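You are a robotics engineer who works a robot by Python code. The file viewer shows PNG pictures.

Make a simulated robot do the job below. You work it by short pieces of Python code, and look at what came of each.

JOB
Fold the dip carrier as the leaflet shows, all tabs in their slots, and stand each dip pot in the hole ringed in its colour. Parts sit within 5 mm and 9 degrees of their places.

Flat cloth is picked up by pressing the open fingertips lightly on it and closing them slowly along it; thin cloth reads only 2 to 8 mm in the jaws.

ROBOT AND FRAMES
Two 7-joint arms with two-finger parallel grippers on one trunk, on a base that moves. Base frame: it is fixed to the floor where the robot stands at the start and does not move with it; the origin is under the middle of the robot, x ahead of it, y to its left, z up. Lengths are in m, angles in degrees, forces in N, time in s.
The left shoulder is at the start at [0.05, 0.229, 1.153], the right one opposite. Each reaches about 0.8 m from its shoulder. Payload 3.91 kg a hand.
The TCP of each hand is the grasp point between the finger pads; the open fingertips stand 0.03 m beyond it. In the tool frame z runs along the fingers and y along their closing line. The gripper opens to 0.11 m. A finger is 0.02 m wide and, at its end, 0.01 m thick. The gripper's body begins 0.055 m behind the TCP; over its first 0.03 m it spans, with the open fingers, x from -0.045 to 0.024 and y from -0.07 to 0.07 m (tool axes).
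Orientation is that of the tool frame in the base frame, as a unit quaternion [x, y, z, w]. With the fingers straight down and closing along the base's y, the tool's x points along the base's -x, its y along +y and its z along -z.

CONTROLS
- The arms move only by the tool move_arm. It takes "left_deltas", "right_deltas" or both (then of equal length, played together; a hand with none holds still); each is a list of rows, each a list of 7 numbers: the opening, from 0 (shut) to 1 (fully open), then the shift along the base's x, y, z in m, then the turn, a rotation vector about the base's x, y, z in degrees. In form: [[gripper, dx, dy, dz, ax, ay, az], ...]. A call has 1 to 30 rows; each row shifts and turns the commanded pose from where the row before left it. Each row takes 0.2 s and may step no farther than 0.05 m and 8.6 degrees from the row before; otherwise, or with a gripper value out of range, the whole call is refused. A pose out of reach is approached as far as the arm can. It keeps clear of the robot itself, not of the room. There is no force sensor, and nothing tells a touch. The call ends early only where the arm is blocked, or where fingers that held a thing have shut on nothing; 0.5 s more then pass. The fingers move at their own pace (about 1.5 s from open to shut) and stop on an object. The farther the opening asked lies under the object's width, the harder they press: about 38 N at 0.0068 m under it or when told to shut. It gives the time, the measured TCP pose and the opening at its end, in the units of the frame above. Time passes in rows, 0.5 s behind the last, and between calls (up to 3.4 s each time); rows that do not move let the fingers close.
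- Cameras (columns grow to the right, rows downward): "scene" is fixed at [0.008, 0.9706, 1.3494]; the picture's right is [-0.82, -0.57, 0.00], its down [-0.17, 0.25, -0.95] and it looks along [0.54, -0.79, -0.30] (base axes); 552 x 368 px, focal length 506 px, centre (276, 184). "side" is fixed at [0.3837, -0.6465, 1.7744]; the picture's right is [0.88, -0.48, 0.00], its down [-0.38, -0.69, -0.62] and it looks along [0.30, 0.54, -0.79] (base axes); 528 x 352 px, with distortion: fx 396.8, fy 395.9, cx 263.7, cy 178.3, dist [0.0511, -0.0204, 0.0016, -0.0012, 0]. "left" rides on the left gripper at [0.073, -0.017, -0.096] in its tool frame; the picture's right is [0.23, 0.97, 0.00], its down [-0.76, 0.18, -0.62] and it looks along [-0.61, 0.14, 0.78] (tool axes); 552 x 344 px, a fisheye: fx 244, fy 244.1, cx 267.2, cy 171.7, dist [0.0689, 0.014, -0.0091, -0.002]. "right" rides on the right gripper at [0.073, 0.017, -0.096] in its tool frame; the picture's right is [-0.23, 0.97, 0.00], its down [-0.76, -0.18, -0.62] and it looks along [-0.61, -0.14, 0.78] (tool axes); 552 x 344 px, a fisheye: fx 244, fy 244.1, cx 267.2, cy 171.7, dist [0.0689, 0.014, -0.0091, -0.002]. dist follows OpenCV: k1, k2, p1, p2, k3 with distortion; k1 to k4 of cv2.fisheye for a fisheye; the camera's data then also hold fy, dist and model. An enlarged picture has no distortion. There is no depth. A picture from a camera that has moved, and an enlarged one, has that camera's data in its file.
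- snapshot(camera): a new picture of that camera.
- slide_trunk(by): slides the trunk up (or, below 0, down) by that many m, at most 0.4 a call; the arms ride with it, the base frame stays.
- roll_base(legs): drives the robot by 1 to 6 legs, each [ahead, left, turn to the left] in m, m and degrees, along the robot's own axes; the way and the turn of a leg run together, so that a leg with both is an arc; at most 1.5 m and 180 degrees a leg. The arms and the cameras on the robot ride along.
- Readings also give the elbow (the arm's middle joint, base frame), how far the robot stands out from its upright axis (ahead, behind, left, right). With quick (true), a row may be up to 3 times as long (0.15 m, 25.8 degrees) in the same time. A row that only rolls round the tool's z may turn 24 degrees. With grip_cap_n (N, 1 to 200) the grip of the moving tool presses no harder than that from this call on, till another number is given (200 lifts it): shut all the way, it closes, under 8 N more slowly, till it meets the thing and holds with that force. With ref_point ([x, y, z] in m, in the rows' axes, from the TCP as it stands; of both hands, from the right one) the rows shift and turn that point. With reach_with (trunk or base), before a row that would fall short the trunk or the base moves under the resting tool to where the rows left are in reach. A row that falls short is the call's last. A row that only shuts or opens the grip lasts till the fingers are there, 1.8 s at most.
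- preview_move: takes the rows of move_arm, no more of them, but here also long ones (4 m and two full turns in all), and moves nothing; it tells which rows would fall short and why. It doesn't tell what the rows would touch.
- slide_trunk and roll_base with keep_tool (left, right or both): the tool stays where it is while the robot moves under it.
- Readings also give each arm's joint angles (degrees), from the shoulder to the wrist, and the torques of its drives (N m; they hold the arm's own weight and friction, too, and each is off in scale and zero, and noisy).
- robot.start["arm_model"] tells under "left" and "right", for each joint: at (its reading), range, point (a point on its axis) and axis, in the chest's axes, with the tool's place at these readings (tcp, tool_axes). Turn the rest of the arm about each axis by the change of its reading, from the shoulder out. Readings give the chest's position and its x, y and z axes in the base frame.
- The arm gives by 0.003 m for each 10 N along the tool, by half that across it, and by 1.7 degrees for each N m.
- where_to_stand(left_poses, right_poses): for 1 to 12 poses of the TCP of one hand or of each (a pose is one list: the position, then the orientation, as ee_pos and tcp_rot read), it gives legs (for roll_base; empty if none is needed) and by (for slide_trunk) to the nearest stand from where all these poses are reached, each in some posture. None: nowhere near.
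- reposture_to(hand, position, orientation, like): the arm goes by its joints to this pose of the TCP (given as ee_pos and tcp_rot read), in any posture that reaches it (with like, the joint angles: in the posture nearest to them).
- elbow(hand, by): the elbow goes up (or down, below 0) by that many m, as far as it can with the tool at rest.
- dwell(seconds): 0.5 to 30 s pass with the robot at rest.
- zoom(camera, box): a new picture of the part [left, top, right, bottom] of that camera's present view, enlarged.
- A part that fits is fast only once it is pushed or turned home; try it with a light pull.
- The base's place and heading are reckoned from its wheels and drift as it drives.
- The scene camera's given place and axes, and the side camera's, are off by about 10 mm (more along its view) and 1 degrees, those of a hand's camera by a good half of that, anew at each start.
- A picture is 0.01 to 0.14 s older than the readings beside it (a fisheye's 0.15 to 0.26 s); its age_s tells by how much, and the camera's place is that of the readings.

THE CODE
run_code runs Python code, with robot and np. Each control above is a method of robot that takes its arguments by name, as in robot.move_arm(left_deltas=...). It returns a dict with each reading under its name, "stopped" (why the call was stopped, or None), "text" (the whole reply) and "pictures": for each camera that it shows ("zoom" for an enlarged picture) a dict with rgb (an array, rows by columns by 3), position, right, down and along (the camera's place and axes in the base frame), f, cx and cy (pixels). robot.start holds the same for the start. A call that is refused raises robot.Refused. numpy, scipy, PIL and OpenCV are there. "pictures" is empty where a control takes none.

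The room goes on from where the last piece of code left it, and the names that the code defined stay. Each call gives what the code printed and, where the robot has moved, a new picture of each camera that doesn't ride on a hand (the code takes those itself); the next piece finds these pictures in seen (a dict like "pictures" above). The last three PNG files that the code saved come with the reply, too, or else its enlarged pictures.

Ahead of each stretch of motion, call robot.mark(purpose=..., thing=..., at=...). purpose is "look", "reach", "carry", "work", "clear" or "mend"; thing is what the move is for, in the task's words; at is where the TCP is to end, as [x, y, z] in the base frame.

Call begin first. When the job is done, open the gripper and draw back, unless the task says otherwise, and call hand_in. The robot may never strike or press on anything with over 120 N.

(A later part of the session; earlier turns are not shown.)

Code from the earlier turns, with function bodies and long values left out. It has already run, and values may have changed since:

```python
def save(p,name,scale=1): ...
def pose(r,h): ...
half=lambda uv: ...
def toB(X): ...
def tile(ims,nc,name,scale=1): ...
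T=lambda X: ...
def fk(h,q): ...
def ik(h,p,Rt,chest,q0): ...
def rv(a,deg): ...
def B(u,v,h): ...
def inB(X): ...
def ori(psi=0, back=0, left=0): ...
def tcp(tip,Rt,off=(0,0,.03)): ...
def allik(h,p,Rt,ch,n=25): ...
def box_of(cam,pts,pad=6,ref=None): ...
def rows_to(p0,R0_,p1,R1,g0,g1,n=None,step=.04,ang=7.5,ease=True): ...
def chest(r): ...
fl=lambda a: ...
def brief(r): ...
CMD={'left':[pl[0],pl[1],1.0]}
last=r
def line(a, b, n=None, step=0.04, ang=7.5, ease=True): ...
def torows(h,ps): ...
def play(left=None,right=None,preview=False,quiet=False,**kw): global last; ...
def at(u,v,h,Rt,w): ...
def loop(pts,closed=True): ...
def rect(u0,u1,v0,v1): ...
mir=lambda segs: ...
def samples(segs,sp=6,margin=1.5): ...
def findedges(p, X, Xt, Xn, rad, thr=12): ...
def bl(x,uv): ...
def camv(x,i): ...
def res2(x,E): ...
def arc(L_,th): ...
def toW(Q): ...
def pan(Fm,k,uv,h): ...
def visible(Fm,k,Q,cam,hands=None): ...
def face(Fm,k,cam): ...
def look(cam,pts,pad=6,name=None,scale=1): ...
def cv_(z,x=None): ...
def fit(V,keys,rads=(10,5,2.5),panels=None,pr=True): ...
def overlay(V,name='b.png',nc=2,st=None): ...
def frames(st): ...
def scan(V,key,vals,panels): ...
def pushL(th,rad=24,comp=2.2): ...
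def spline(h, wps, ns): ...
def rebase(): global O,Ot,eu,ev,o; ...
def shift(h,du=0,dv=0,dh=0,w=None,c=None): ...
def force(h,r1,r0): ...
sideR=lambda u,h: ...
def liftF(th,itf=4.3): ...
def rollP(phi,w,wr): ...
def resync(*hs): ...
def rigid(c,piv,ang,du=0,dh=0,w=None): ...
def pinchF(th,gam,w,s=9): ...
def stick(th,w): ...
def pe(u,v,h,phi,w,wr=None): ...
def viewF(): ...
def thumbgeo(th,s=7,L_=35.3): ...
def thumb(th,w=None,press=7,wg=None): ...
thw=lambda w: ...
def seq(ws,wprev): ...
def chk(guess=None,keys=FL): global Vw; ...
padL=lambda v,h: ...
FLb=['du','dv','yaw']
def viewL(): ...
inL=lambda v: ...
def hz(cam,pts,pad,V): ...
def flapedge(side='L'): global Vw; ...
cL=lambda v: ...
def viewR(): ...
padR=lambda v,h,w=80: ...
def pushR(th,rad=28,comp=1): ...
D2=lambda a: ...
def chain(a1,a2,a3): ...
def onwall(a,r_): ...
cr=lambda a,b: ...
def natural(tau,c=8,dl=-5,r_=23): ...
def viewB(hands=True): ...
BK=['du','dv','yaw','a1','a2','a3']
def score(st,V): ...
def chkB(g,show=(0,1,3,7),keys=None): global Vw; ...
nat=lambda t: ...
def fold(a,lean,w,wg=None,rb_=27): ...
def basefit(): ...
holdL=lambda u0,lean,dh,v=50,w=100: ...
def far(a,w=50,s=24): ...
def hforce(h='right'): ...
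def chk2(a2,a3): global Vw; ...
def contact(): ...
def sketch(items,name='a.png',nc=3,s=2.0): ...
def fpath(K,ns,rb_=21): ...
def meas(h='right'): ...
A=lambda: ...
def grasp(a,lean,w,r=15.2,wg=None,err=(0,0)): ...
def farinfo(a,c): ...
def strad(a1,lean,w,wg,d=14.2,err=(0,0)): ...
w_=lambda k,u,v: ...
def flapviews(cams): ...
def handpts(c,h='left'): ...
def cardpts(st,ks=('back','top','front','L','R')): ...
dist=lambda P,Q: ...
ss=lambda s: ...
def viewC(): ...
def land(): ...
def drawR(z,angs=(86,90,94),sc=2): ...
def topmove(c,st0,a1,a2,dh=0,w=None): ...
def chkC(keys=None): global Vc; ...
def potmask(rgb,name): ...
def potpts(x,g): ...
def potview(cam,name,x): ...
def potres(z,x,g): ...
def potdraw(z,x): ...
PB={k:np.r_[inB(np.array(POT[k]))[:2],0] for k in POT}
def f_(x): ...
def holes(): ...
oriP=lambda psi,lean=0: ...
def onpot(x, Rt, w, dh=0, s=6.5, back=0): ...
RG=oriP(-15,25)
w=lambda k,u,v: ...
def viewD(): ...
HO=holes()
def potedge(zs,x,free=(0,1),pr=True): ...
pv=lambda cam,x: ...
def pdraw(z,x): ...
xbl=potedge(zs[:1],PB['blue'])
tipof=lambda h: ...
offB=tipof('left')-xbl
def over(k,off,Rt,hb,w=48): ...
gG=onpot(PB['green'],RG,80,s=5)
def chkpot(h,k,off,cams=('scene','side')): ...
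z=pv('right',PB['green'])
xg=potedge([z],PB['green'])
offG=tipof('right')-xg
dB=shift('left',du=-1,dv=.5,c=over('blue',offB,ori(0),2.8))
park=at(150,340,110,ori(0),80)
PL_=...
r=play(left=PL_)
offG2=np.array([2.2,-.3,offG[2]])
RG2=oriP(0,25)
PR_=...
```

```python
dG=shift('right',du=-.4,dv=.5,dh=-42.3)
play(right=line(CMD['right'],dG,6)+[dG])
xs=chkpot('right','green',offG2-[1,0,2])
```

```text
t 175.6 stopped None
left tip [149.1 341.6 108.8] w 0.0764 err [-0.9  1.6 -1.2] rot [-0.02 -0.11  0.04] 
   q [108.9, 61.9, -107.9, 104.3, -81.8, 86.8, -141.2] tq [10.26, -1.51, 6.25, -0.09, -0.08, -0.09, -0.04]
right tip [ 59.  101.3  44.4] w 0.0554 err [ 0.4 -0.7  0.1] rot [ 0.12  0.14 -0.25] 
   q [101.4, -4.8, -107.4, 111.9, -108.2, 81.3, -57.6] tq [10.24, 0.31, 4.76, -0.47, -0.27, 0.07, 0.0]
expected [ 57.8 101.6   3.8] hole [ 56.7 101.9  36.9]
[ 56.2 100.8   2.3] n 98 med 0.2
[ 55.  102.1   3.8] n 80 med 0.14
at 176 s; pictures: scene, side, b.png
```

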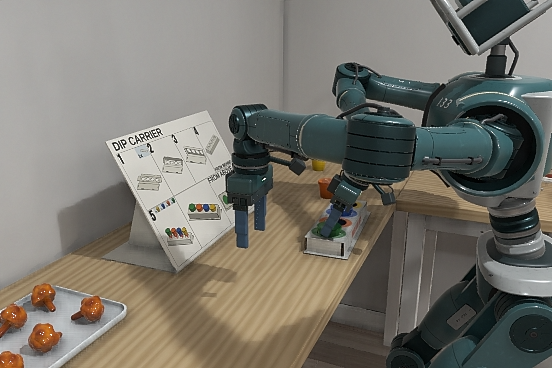

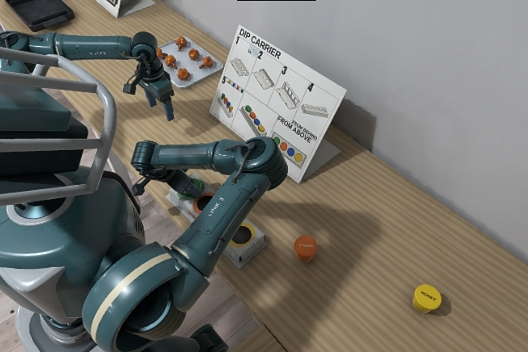

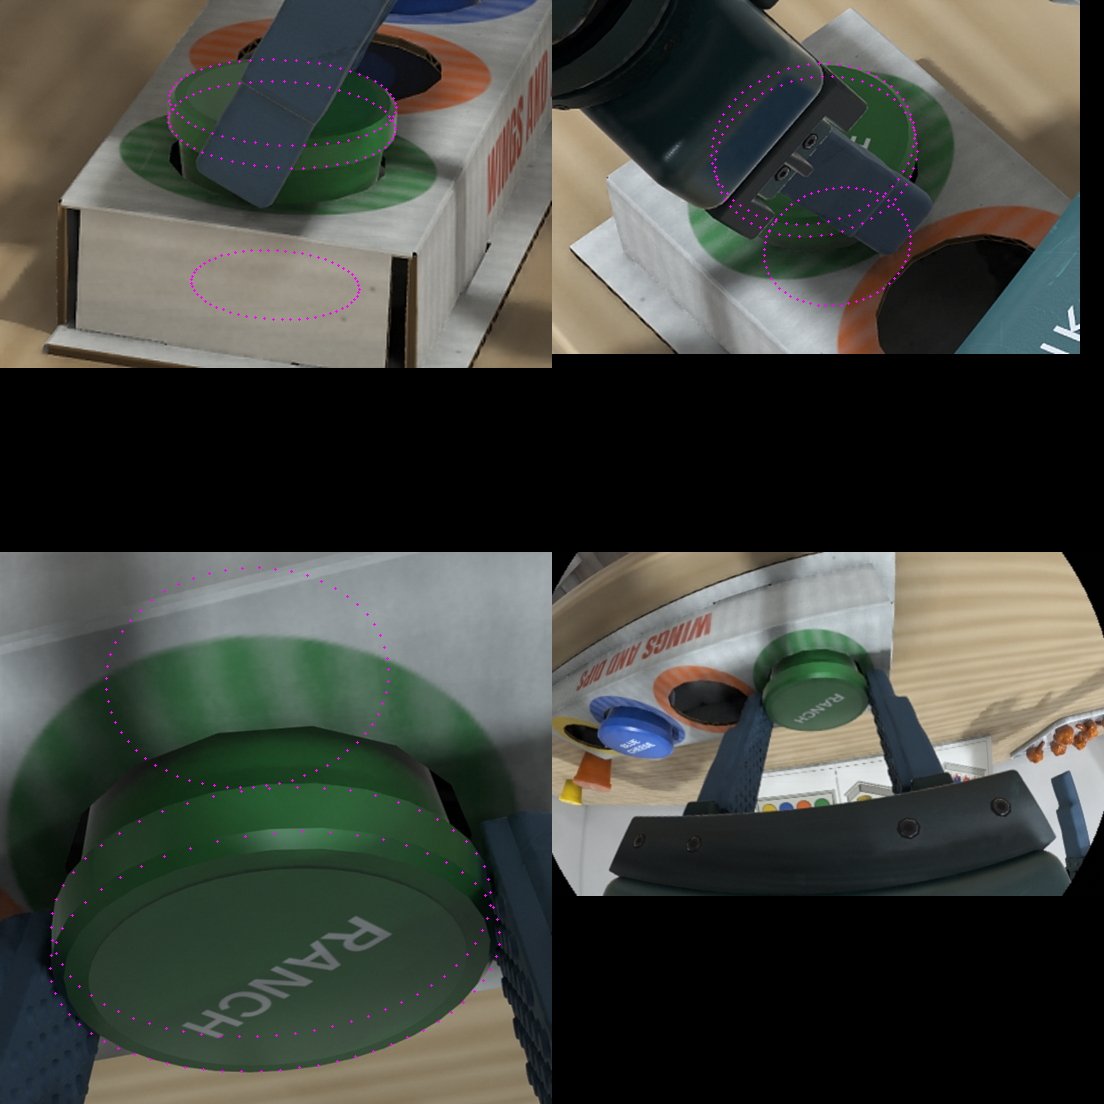

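```python
RO=ori(-70); gO=onpot(PB['orange'],RO,76,s=6)
PR_=[shift('right',w=76)]*2+spline('right',[shift('right',dv=-2,dh=38,w=76),at(100,-85,104,oriP(-38,10),76),shift('right',dv=2,dh=34,c=gO),gO],[3,7,7,4])+[gO]*2+[shift('right',w=48,c=gO)]*3
print([round(handpts(c,'right')[:,2].min()) for c in PR_]); play(right=PR_,preview=True)
robot.mark(purpose='clear',thing='green dip pot',at=fl(PR_[4][0]))
play(right=PR_[:2],quiet=True)
robot.mark(purpose='reach',thing='orange dip pot',at=fl(gO[0]))
play(right=PR_[2:])
zs=[pv('right',PB['orange']),pv('scene',PB['orange'])]; xo=potedge(zs[:1],PB['orange']); xo2=potedge(zs[1:],PB['orange']); offO=tipof('right')-xo; print(offO); tile([pdraw(z,xo) for z in zs],2,'a.png')
```

```text
[39, 39, 48, 65, 77, 82, 87, 91, 95, 98, 100, 101, 100, 98, 94, 90, 85, 79, 74, 65, 54, 44, 40, 40, 40, 40, 40, 40]
every row is in reach
t 183.4 stopped None
left tip [149.2 341.6 108.6] w 0.0764 err [-0.8  1.6 -1.4] rot [-0.02 -0.11  0.04] 
   q [110.6, 61.7, -109.8, 104.3, -81.1, 86.1, -141.4] tq [10.74, -1.78, 5.71, -0.2, -0.09, -0.01, 0.01]
right tip [ 143.5 -249.1   39. ] w 0.0561 err [ 0.3 -1.8 -2. ] rot [ 0.15  0.33 -0.13] 
   q [98.4, 60.9, -106.6, 111.7, -89.4, 80.0, -57.8] tq [10.4, -1.87, 5.43, 0.1, 0.09, -0.02, -0.07]
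[ 143.5 -245.7    0. ] n 89 med 0.11
[ 142.4 -246.6    0. ] n 101 med 0.22
[ 0.0697382  -3.37723618 39.01520961]
at 183 s; pictures: scene, side, a.png
```

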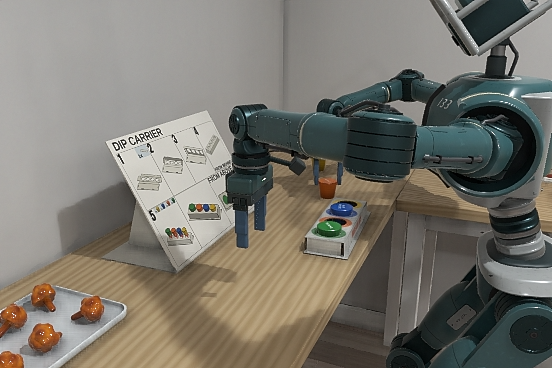

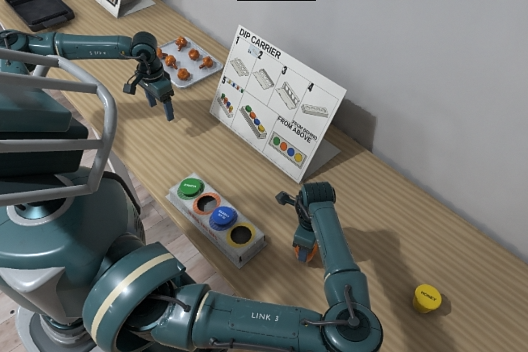

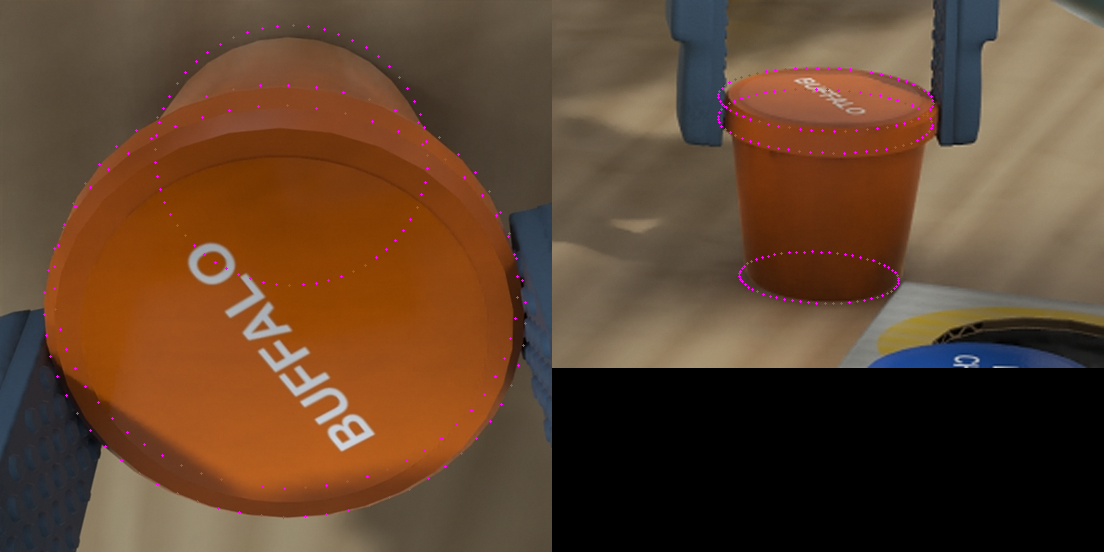

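```python
offO=np.array([.6,-2.6,39.])
robot.mark(purpose='carry',thing='orange dip pot, to the hole ringed in orange',at=fl(over('orange',offO,RO,3)[0]))
PR_=spline('right',[shift('right',du=-3,dv=8,dh=38),at(112,-130,114,RO,48),shift('right',du=1,dv=-5,c=over('orange',offO,RO,67)),over('orange',offO,RO,44)],[3,5,6,4])
play(right=PR_)
xs=chkpot('right','orange',offO)
```

```text
t 187.5 stopped None
left tip [149.3 341.6 108.6] w 0.0764 err [-0.7  1.6 -1.4] rot [-0.02 -0.11  0.04] 
   q [110.6, 61.7, -109.8, 104.3, -81.2, 86.1, -141.4] tq [10.22, -1.46, 5.7, 0.19, -0.12, -0.07, -0.04]
right tip [56.9 30.2 82.7] w 0.0561 err [ 0.  -0.7 -0.3] rot [ 0.15  0.33 -0.13] 
   q [102.3, 15.0, -100.3, 111.5, -81.1, 79.1, -13.4] tq [11.75, 0.7, 5.45, -0.65, -0.04, -0.13, -0.05]
expected [56.3 32.8 43.7] hole [56.2 33.6 36.9]
[57.2 35.5 43.5] n 149 med 0.11
[56.6 35.2 43.7] n 86 med 0.19
at 187 s; pictures: scene, side, b.png
```

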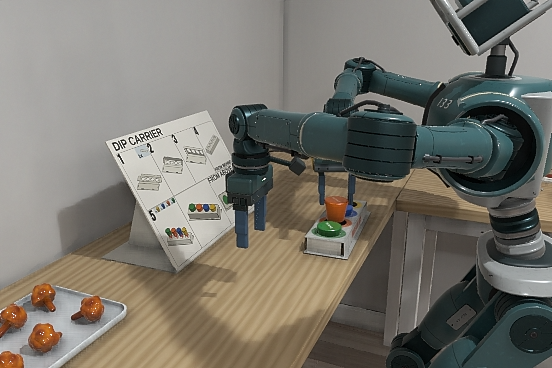

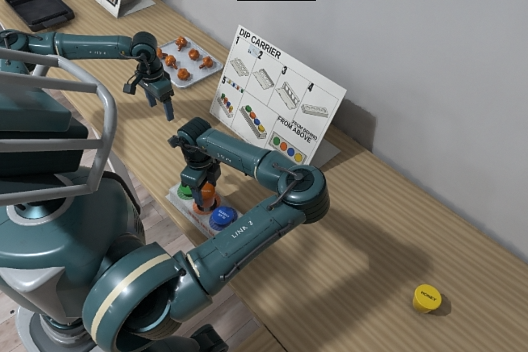

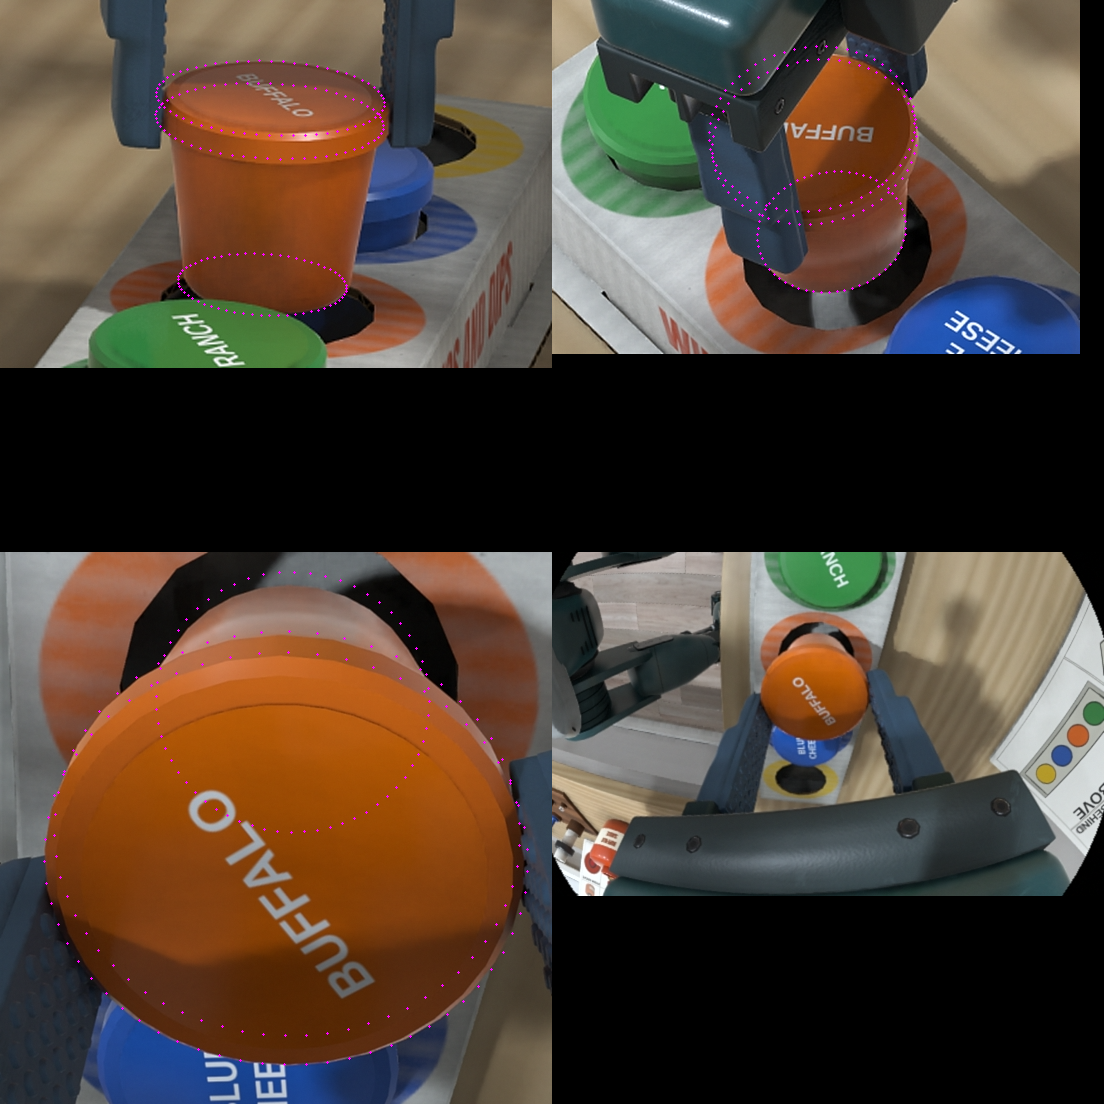

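```python
dO=shift('right',du=-.8,dv=-2,dh=-41)
PR_=line(CMD['right'],dO,6)
play(right=PR_+[dO])
xs=chkpot('right','orange',offO-[.6,2.5,0])
z=pv('side',PB['yellow']); xy=potedge([z],PB['yellow']); tile([pdraw(z,xy)],1,'a.png')
```

```text
t 188.9 stopped None
left tip [149.  341.6 108.9] w 0.0764 err [-1.   1.6 -1.1] rot [-0.02 -0.11  0.04] 
   q [110.6, 61.7, -109.8, 104.3, -81.2, 86.1, -141.4] tq [10.48, -1.88, 6.26, -0.33, -0.16, -0.11, -0.01]
right tip [54.8 28.1 42.6] w 0.0561 err [-1.2 -0.8  0.6] rot [ 0.15  0.33 -0.13] 
   q [98.4, 14.7, -104.1, 111.6, -86.4, 75.9, -12.5] tq [10.05, -0.67, 4.18, -0.39, -0.15, -0.18, -0.04]
expected [54.8 33.2  3.6] hole [56.2 33.6 36.9]
[55.9 31.4  2.6] n 146 med 0.18
[56.7 33.8  3.6] n 74 med 0.15
[ 241.5 -522.7    0. ] n 82 med 0.18
at 189 s; pictures: scene, side, b.png, a.png
```

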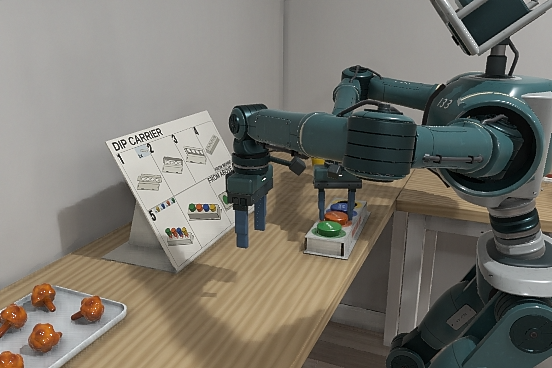

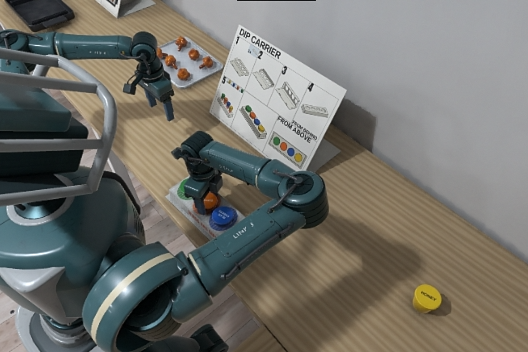

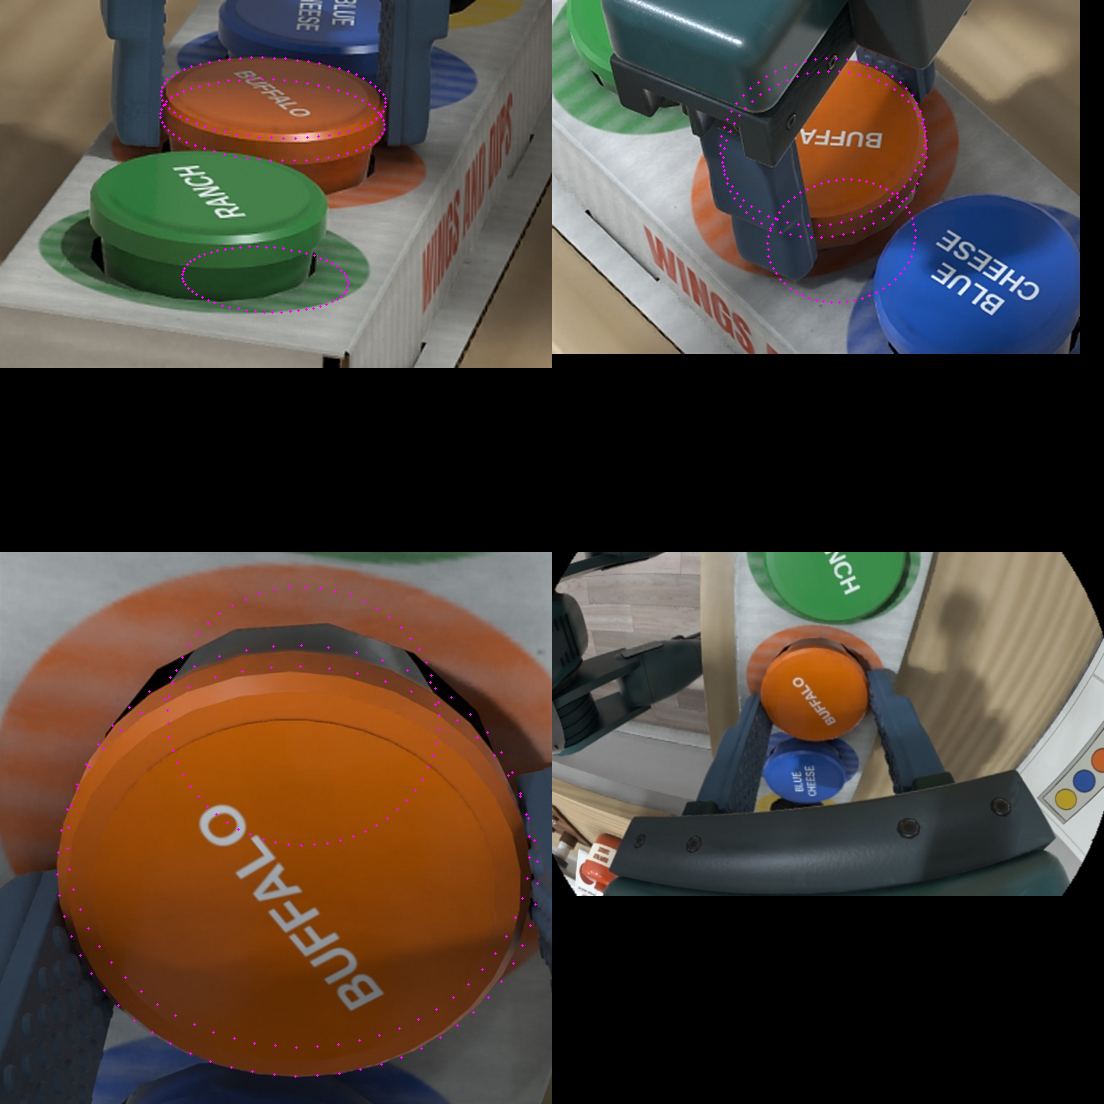

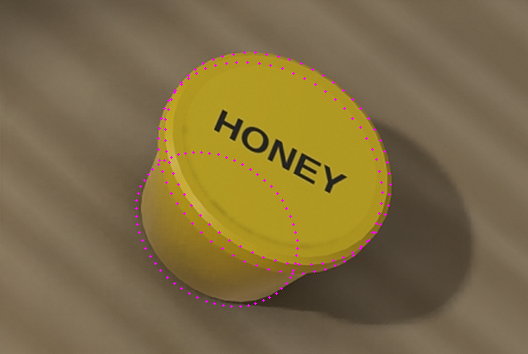

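```python
PB['yellow']=np.array([243.3,-521.,0]); gY=onpot(PB['yellow'],RO,76,s=5.5)
PR_=[shift('right',w=76)]*2+spline('right',[shift('right',dv=-2,dh=36,w=76),at(140,-230,102,RO,76),shift('right',dv=2,dh=34,c=gY),gY],[3,8,10,4])+[gY]*2+[shift('right',w=48,c=gY)]*3
print([round(handpts(c,'right')[:,2].min()) for c in PR_]); play(right=PR_,preview=True)
robot.mark(purpose='clear',thing='orange dip pot',at=fl(PR_[4][0]))
play(right=PR_[:2],quiet=True)
robot.mark(purpose='reach',thing='yellow dip pot',at=fl(gY[0]))
play(right=PR_[2:])
zs=[pv('right',PB['yellow']),pv('scene',PB['yellow'])]; xo=potedge(zs[:1],PB['yellow']); offY=tipof('right')-xo; print(offY); tile([pdraw(z,xo) for z in zs],2,'a.png')
Vd=viewD(); fit(Vd,FLb,(8,4,2),['base']); HO=holes(); print(HO); tile(Vd,2,'b.png',1.2)
```

```text
[41, 41, 49, 65, 77, 82, 87, 91, 94, 97, 99, 101, 101, 101, 100, 98, 96, 93, 90, 87, 83, 79, 75, 67, 55, 45, 41, 41, 41, 41, 41, 41]
every row is in reach
t 197.6 stopped None
left tip [149.2 341.6 108.6] w 0.0764 err [-0.8  1.6 -1.4] rot [-0.02 -0.11  0.04] 
   q [110.6, 61.7, -109.8, 104.3, -81.1, 86.1, -141.4] tq [10.65, -1.85, 6.2, -0.21, -0.08, -0.09, 0.03]
right tip [ 242.6 -522.3   41.1] w 0.0556 err [-0.7 -1.3 -0.4] rot [ 0.15  0.33 -0.13] 
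   q [94.6, 60.0, -106.7, 52.1, -80.2, 81.8, -117.0] tq [12.05, -1.54, 4.27, -0.6, 0.05, -0.02, -0.05]
[ 244.9 -523.8    0. ] n 113 med 0.34
[-2.33370362  1.54078274 41.11520961]
du=-0.80±0.12 dv=-0.26±0.17 yaw=-0.42±0.02 n 214 cost 4.1
{'green': array([ 56.7129303 , 101.72200117,  36.94130164]), 'orange': array([56.21041478, 33.42384982, 36.94130164]), 'blue': array([ 55.70863501, -34.77430424,  36.94130164]), 'yellow': array([  55.20611948, -103.07245559,   36.94130164])}
at 198 s; pictures: scene, side, a.png, b.png
```

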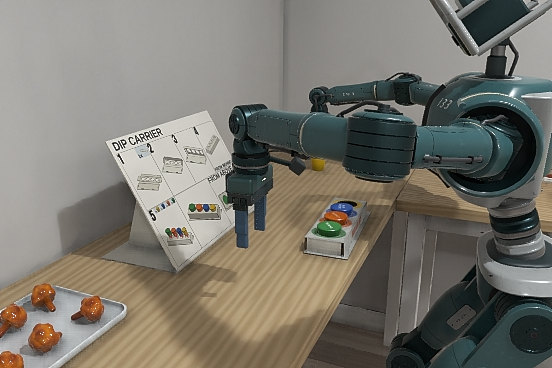

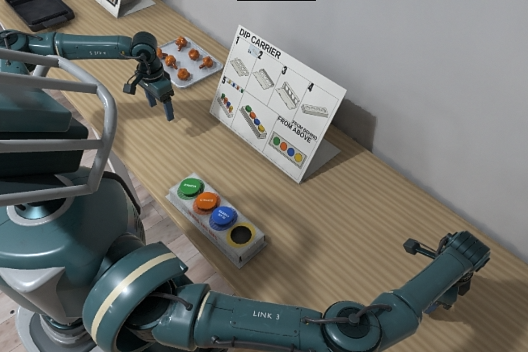

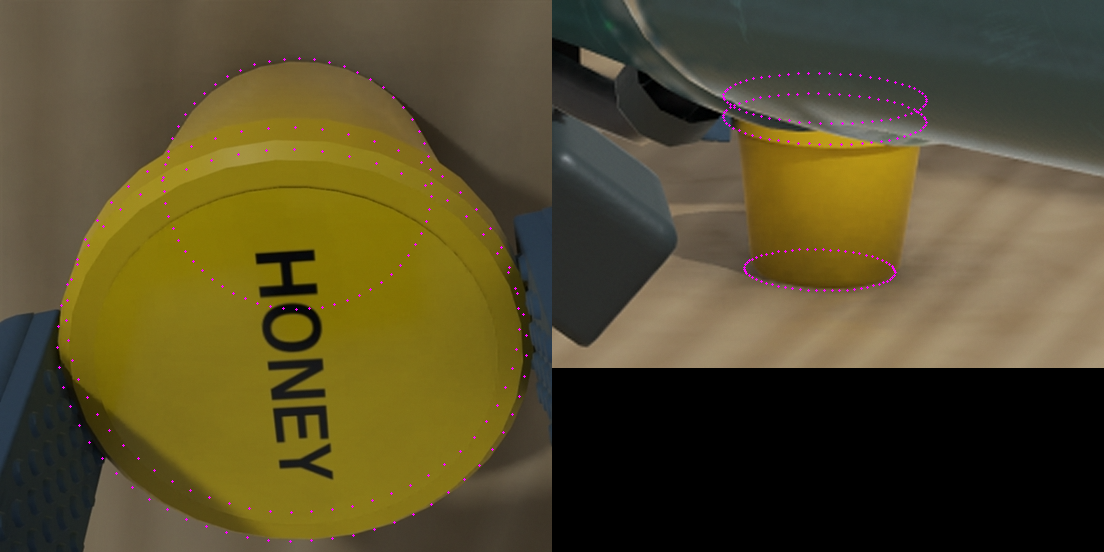

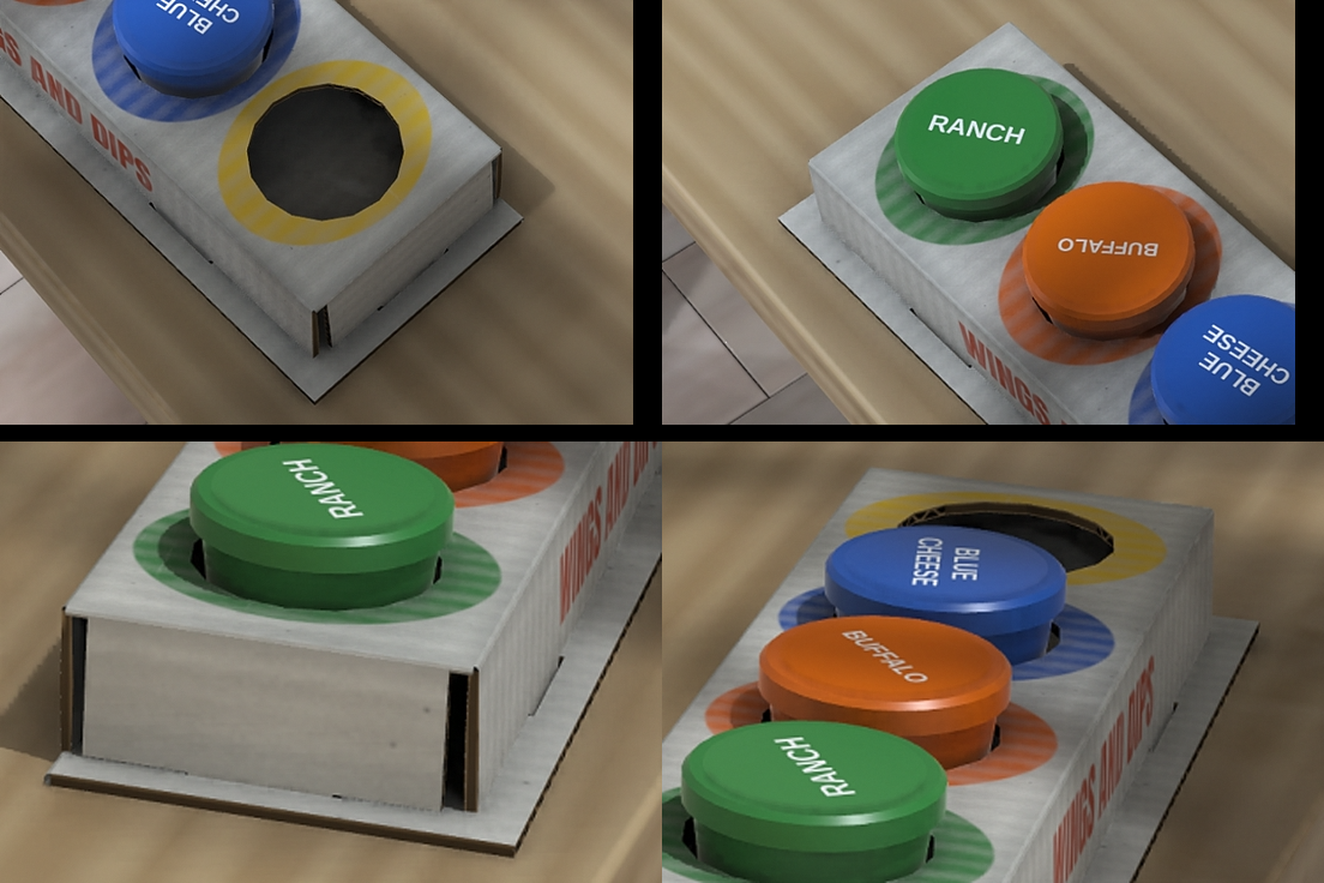

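```python
offY=np.array([-.8,.8,41.1])
robot.mark(purpose='carry',thing='yellow dip pot, to the hole ringed in yellow',at=fl(over('yellow',offY,RO,3)[0]))
PR_=spline('right',[shift('right',du=-6,dv=12,dh=34),at(150,-315,104,RO,48),shift('right',du=3,dv=-8,c=over('yellow',offY,RO,60)),over('yellow',offY,RO,44)],[3,7,8,3])
play(right=PR_)
xs=chkpot('right','yellow',offY)
```

```text
t 202.1 stopped None
left tip [149.3 341.6 108.6] w 0.0764 err [-0.7  1.6 -1.4] rot [-0.02 -0.11  0.04] 
   q [110.5, 61.7, -109.9, 104.3, -81.2, 86.0, -141.4] tq [10.65, -1.2, 6.0, -0.2, -0.12, -0.03, 0.02]
right tip [  54.4 -101.3   84.4] w 0.0556 err [-0.   1.  -0.7] rot [ 0.07  0.41 -0.13] 
   q [103.8, 41.7, -102.8, 127.6, -83.6, 80.9, -23.8] tq [10.63, -1.1, 4.95, -0.31, -0.02, -0.1, -0.01]
expected [  55.2 -102.1   43.3] hole [  55.2 -103.1   36.9]
[  55.9 -101.5   45. ] n 156 med 0.17
[  55.2 -103.6   43.3] n 93 med 0.14
at 202 s; pictures: scene, side, b.png
```

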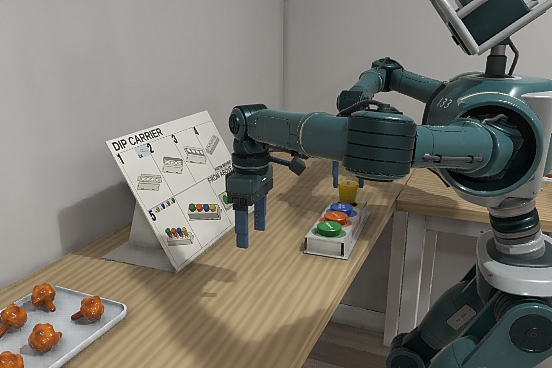

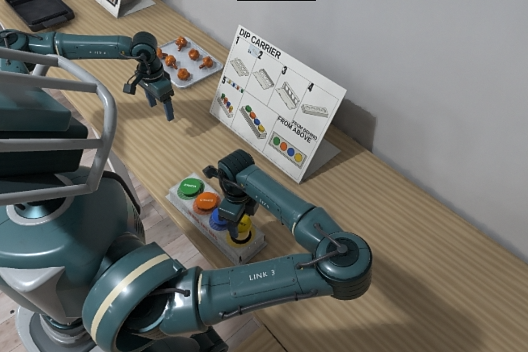

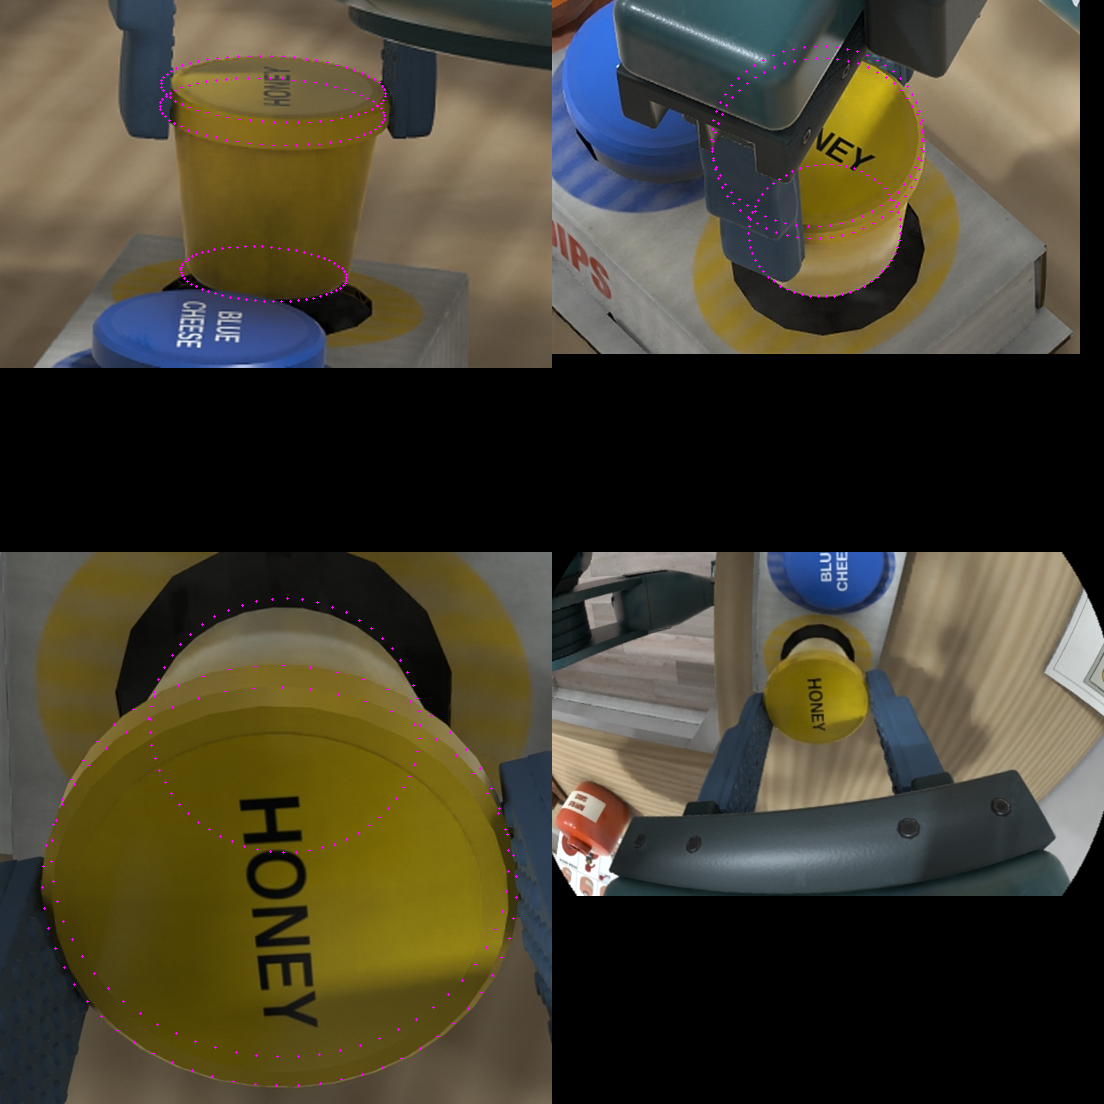

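```python
dY=shift('right',du=0,dv=-.3,dh=-42)
play(right=line(CMD['right'],dY,6)+[dY])
xs=chkpot('right','yellow',offY)
```

```text
t 203.7 stopped None
left tip [149.2 341.5 108.7] w 0.0764 err [-0.8  1.5 -1.3] rot [-0.02 -0.11  0.04] 
   q [110.5, 61.7, -109.9, 104.3, -81.2, 86.0, -141.4] tq [10.37, -1.67, 5.95, -0.22, -0.16, -0.06, 0.03]
right tip [  54.6 -102.8   44. ] w 0.0556 err [ 0.2 -0.3  0.9] rot [ 0.15  0.33 -0.03] 
   q [98.8, 41.2, -106.2, 127.3, -90.6, 77.7, -22.8] tq [9.63, -0.36, 4.23, 0.34, -0.08, -0.12, -0.09]
expected [  55.4 -103.6    2.9] hole [  55.2 -103.1   36.9]
[  55.8 -102.4    3.1] n 109 med 0.22
[  57.4 -104.3    2.9] n 85 med 0.16
at 204 s; pictures: scene, side, b.png
```

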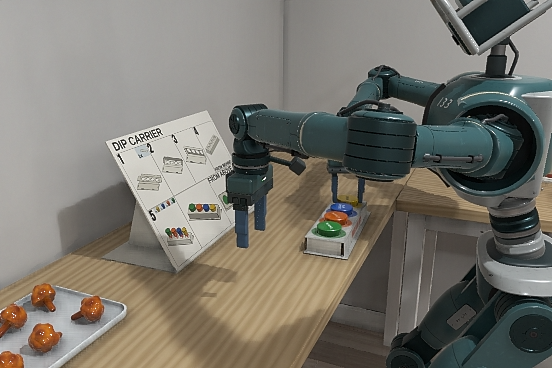

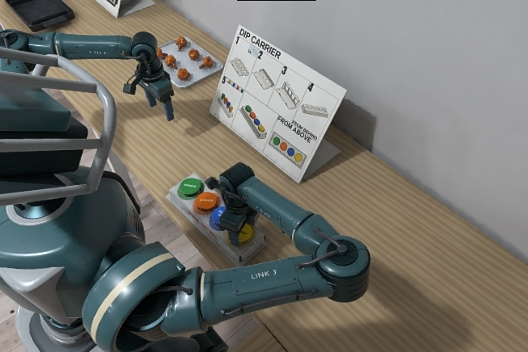

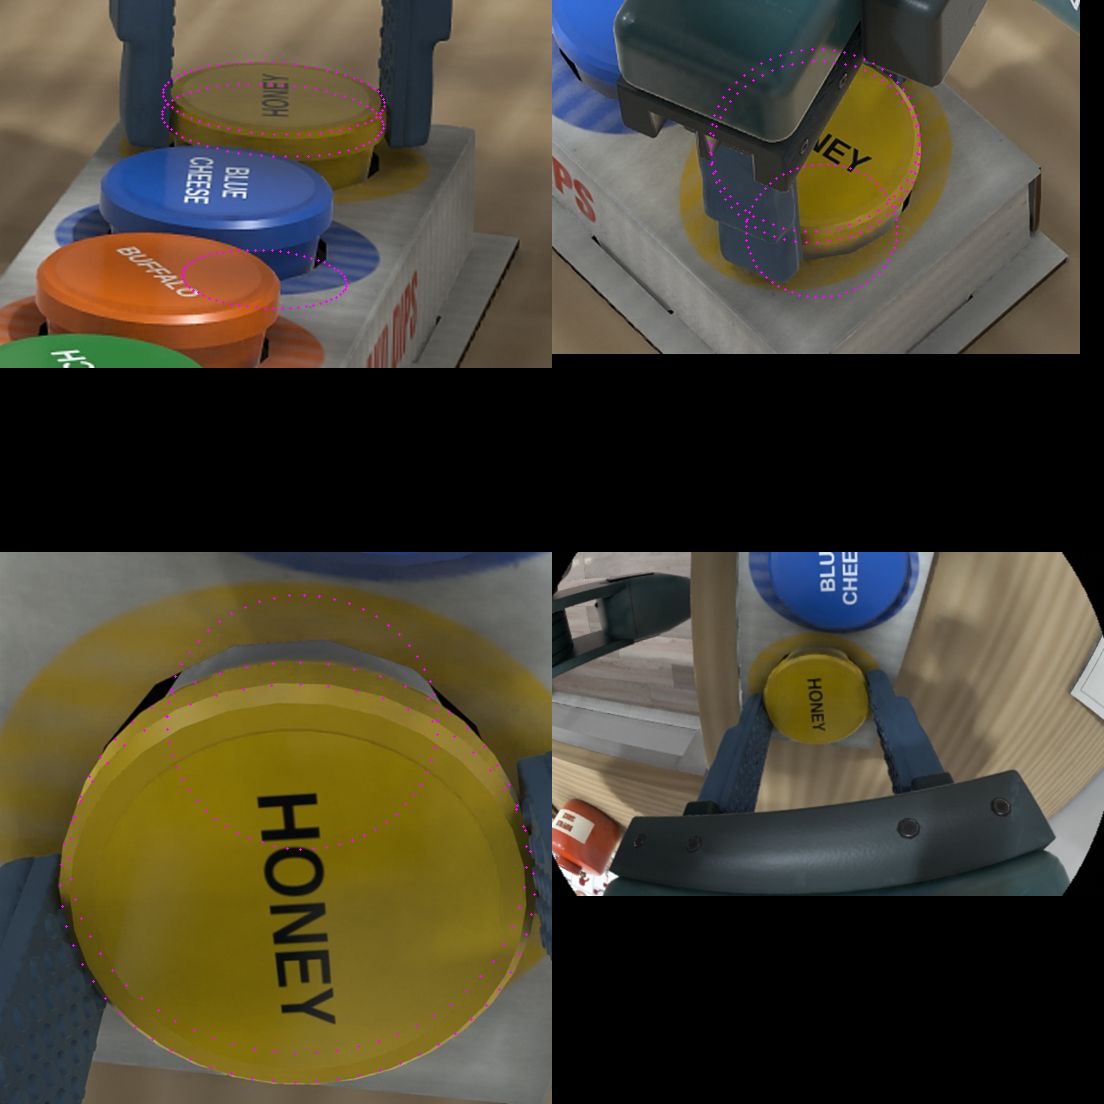

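```python
end=at(110,-290,130,RO,80)
PR_=[shift('right',w=80)]*2+spline('right',[shift('right',dv=-2,dh=36,w=80),end],[3,8])
robot.mark(purpose='clear',thing='yellow dip pot and the finished dip carrier',at=fl(end[0]))
play(right=PR_)
Vd=viewD(); fit(Vd,BK+['aL','aR'],(6,4,2),['base','back','front','L','R']); land(); HO=holes(); tile(Vd,2,'b.png',1.2)
ims=[]
for k in HO:
    x=np.r_[HO[k][:2],3]; zs=[pv('side',x),pv('scene',x)]; y=potedge(zs,x,(0,1,2),False); print(k,'off',(y-x).round(1)); ims+=[pdraw(z,y) for z in zs]
tile(ims,4,'a.png',.7)
zl=robot.zoom(camera='side',box=[205,20,350,185])['pictures']['zoom']; save(zl,'c.png',1.6)
```

```text
t 207.1 stopped None
left tip [149.3 341.6 108.7] w 0.0764 err [-0.7  1.6 -1.3] rot [-0.02 -0.11  0.04] 
   q [110.6, 61.7, -109.8, 104.3, -81.1, 86.1, -141.4] tq [10.51, -2.2, 5.79, -0.41, -0.11, -0.01, -0.01]
right tip [ 109.2 -291.7  129.8] w 0.0798 err [-0.8 -1.7 -0.2] rot [ 0.23  0.41 -0.13] 
   q [110.0, 71.5, -102.3, 117.1, -81.0, 93.2, -62.8] tq [9.07, -3.44, 5.41, -0.21, -0.03, 0.01, 0.0]
du=-0.79±0.12 dv=-0.25±0.16 yaw=-0.43±0.02 a1=89.26±0.21 a2=90.99±0.30 a3=90.64±0.28 aL=91.19±0.80 aR=91.88±0.86 n 294 cost 13.8
   front now [13.1 75.  -0.7] lands [13.1 75.  -0.7] after 0.0
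   L now [ 71.  143.9  -0. ] lands [ 71.  143.9  -0. ] after 0.0
   R now [  71.  -143.5   -0. ] lands [  71.  -143.5   -0. ] after 0.0
green off [-0.7 -1.1 -0.5]
orange off [-0.4 -1.9 -0.2]
blue off [ 0.2  0.8 -0.1]
yellow off [ 0.1  0.  -0. ]
at 207 s; pictures: scene, side, b.png, a.png, c.png
```

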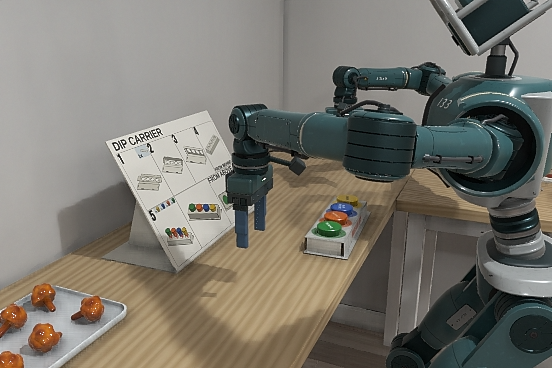

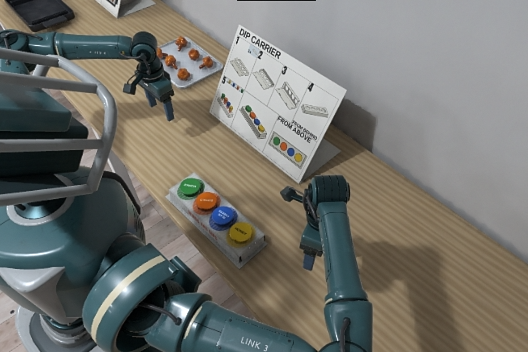

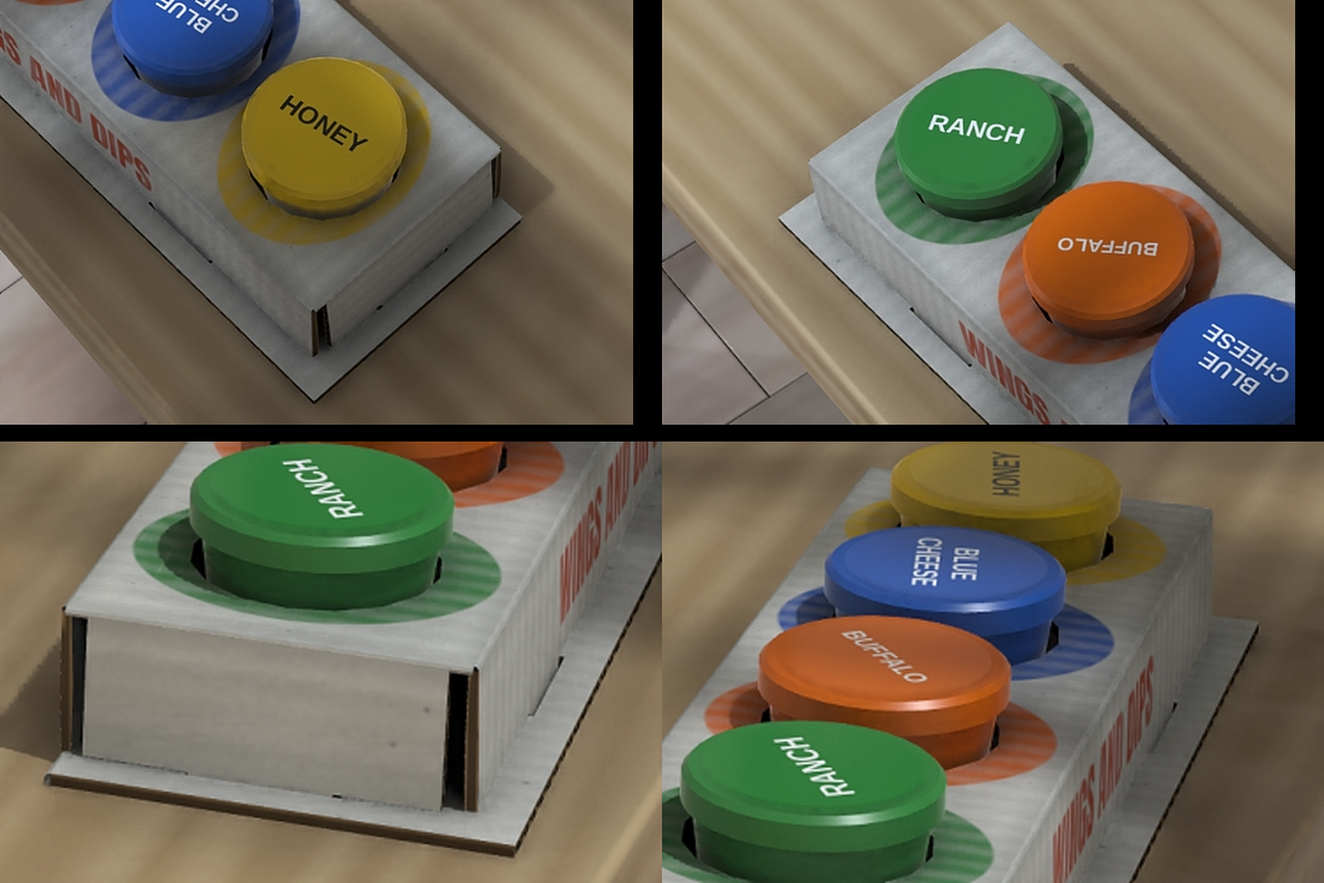

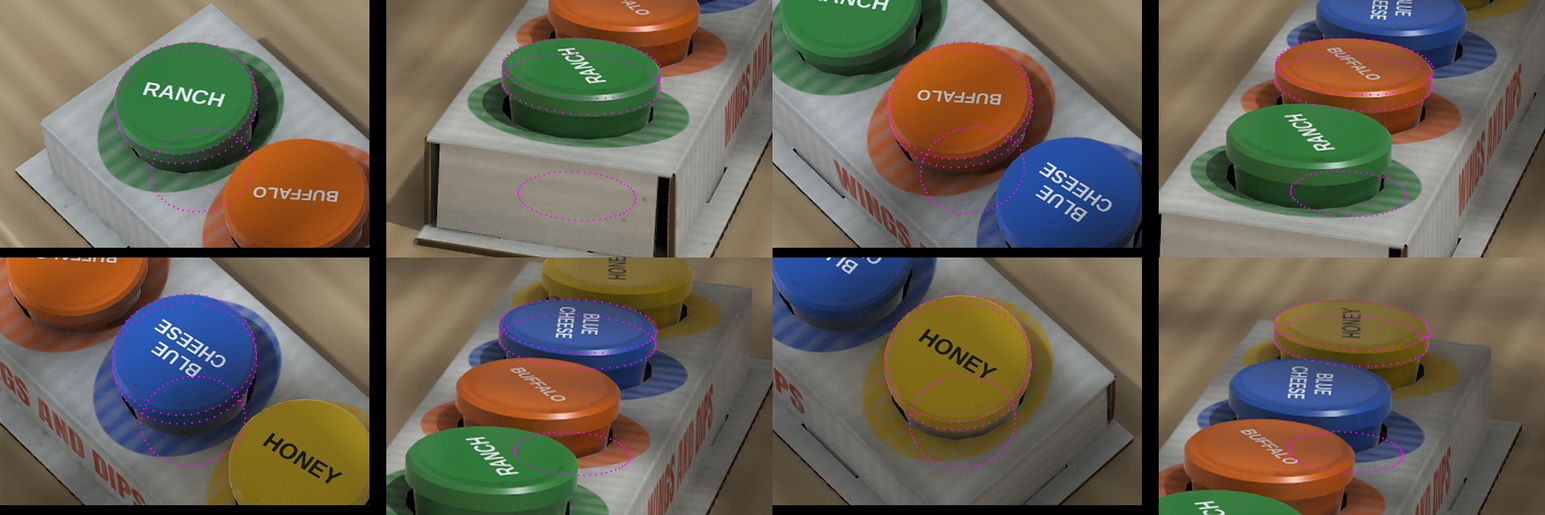

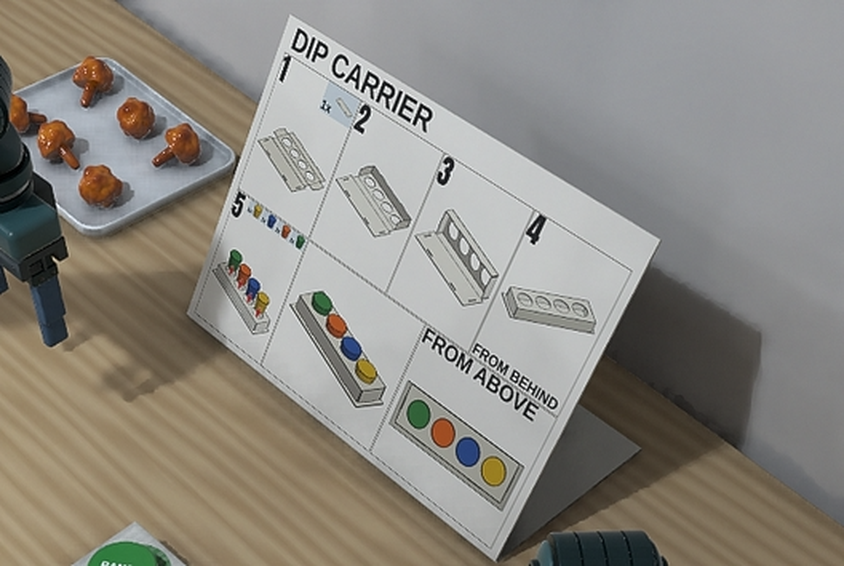

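Request:
hand_in()

```text
Handed in.
```

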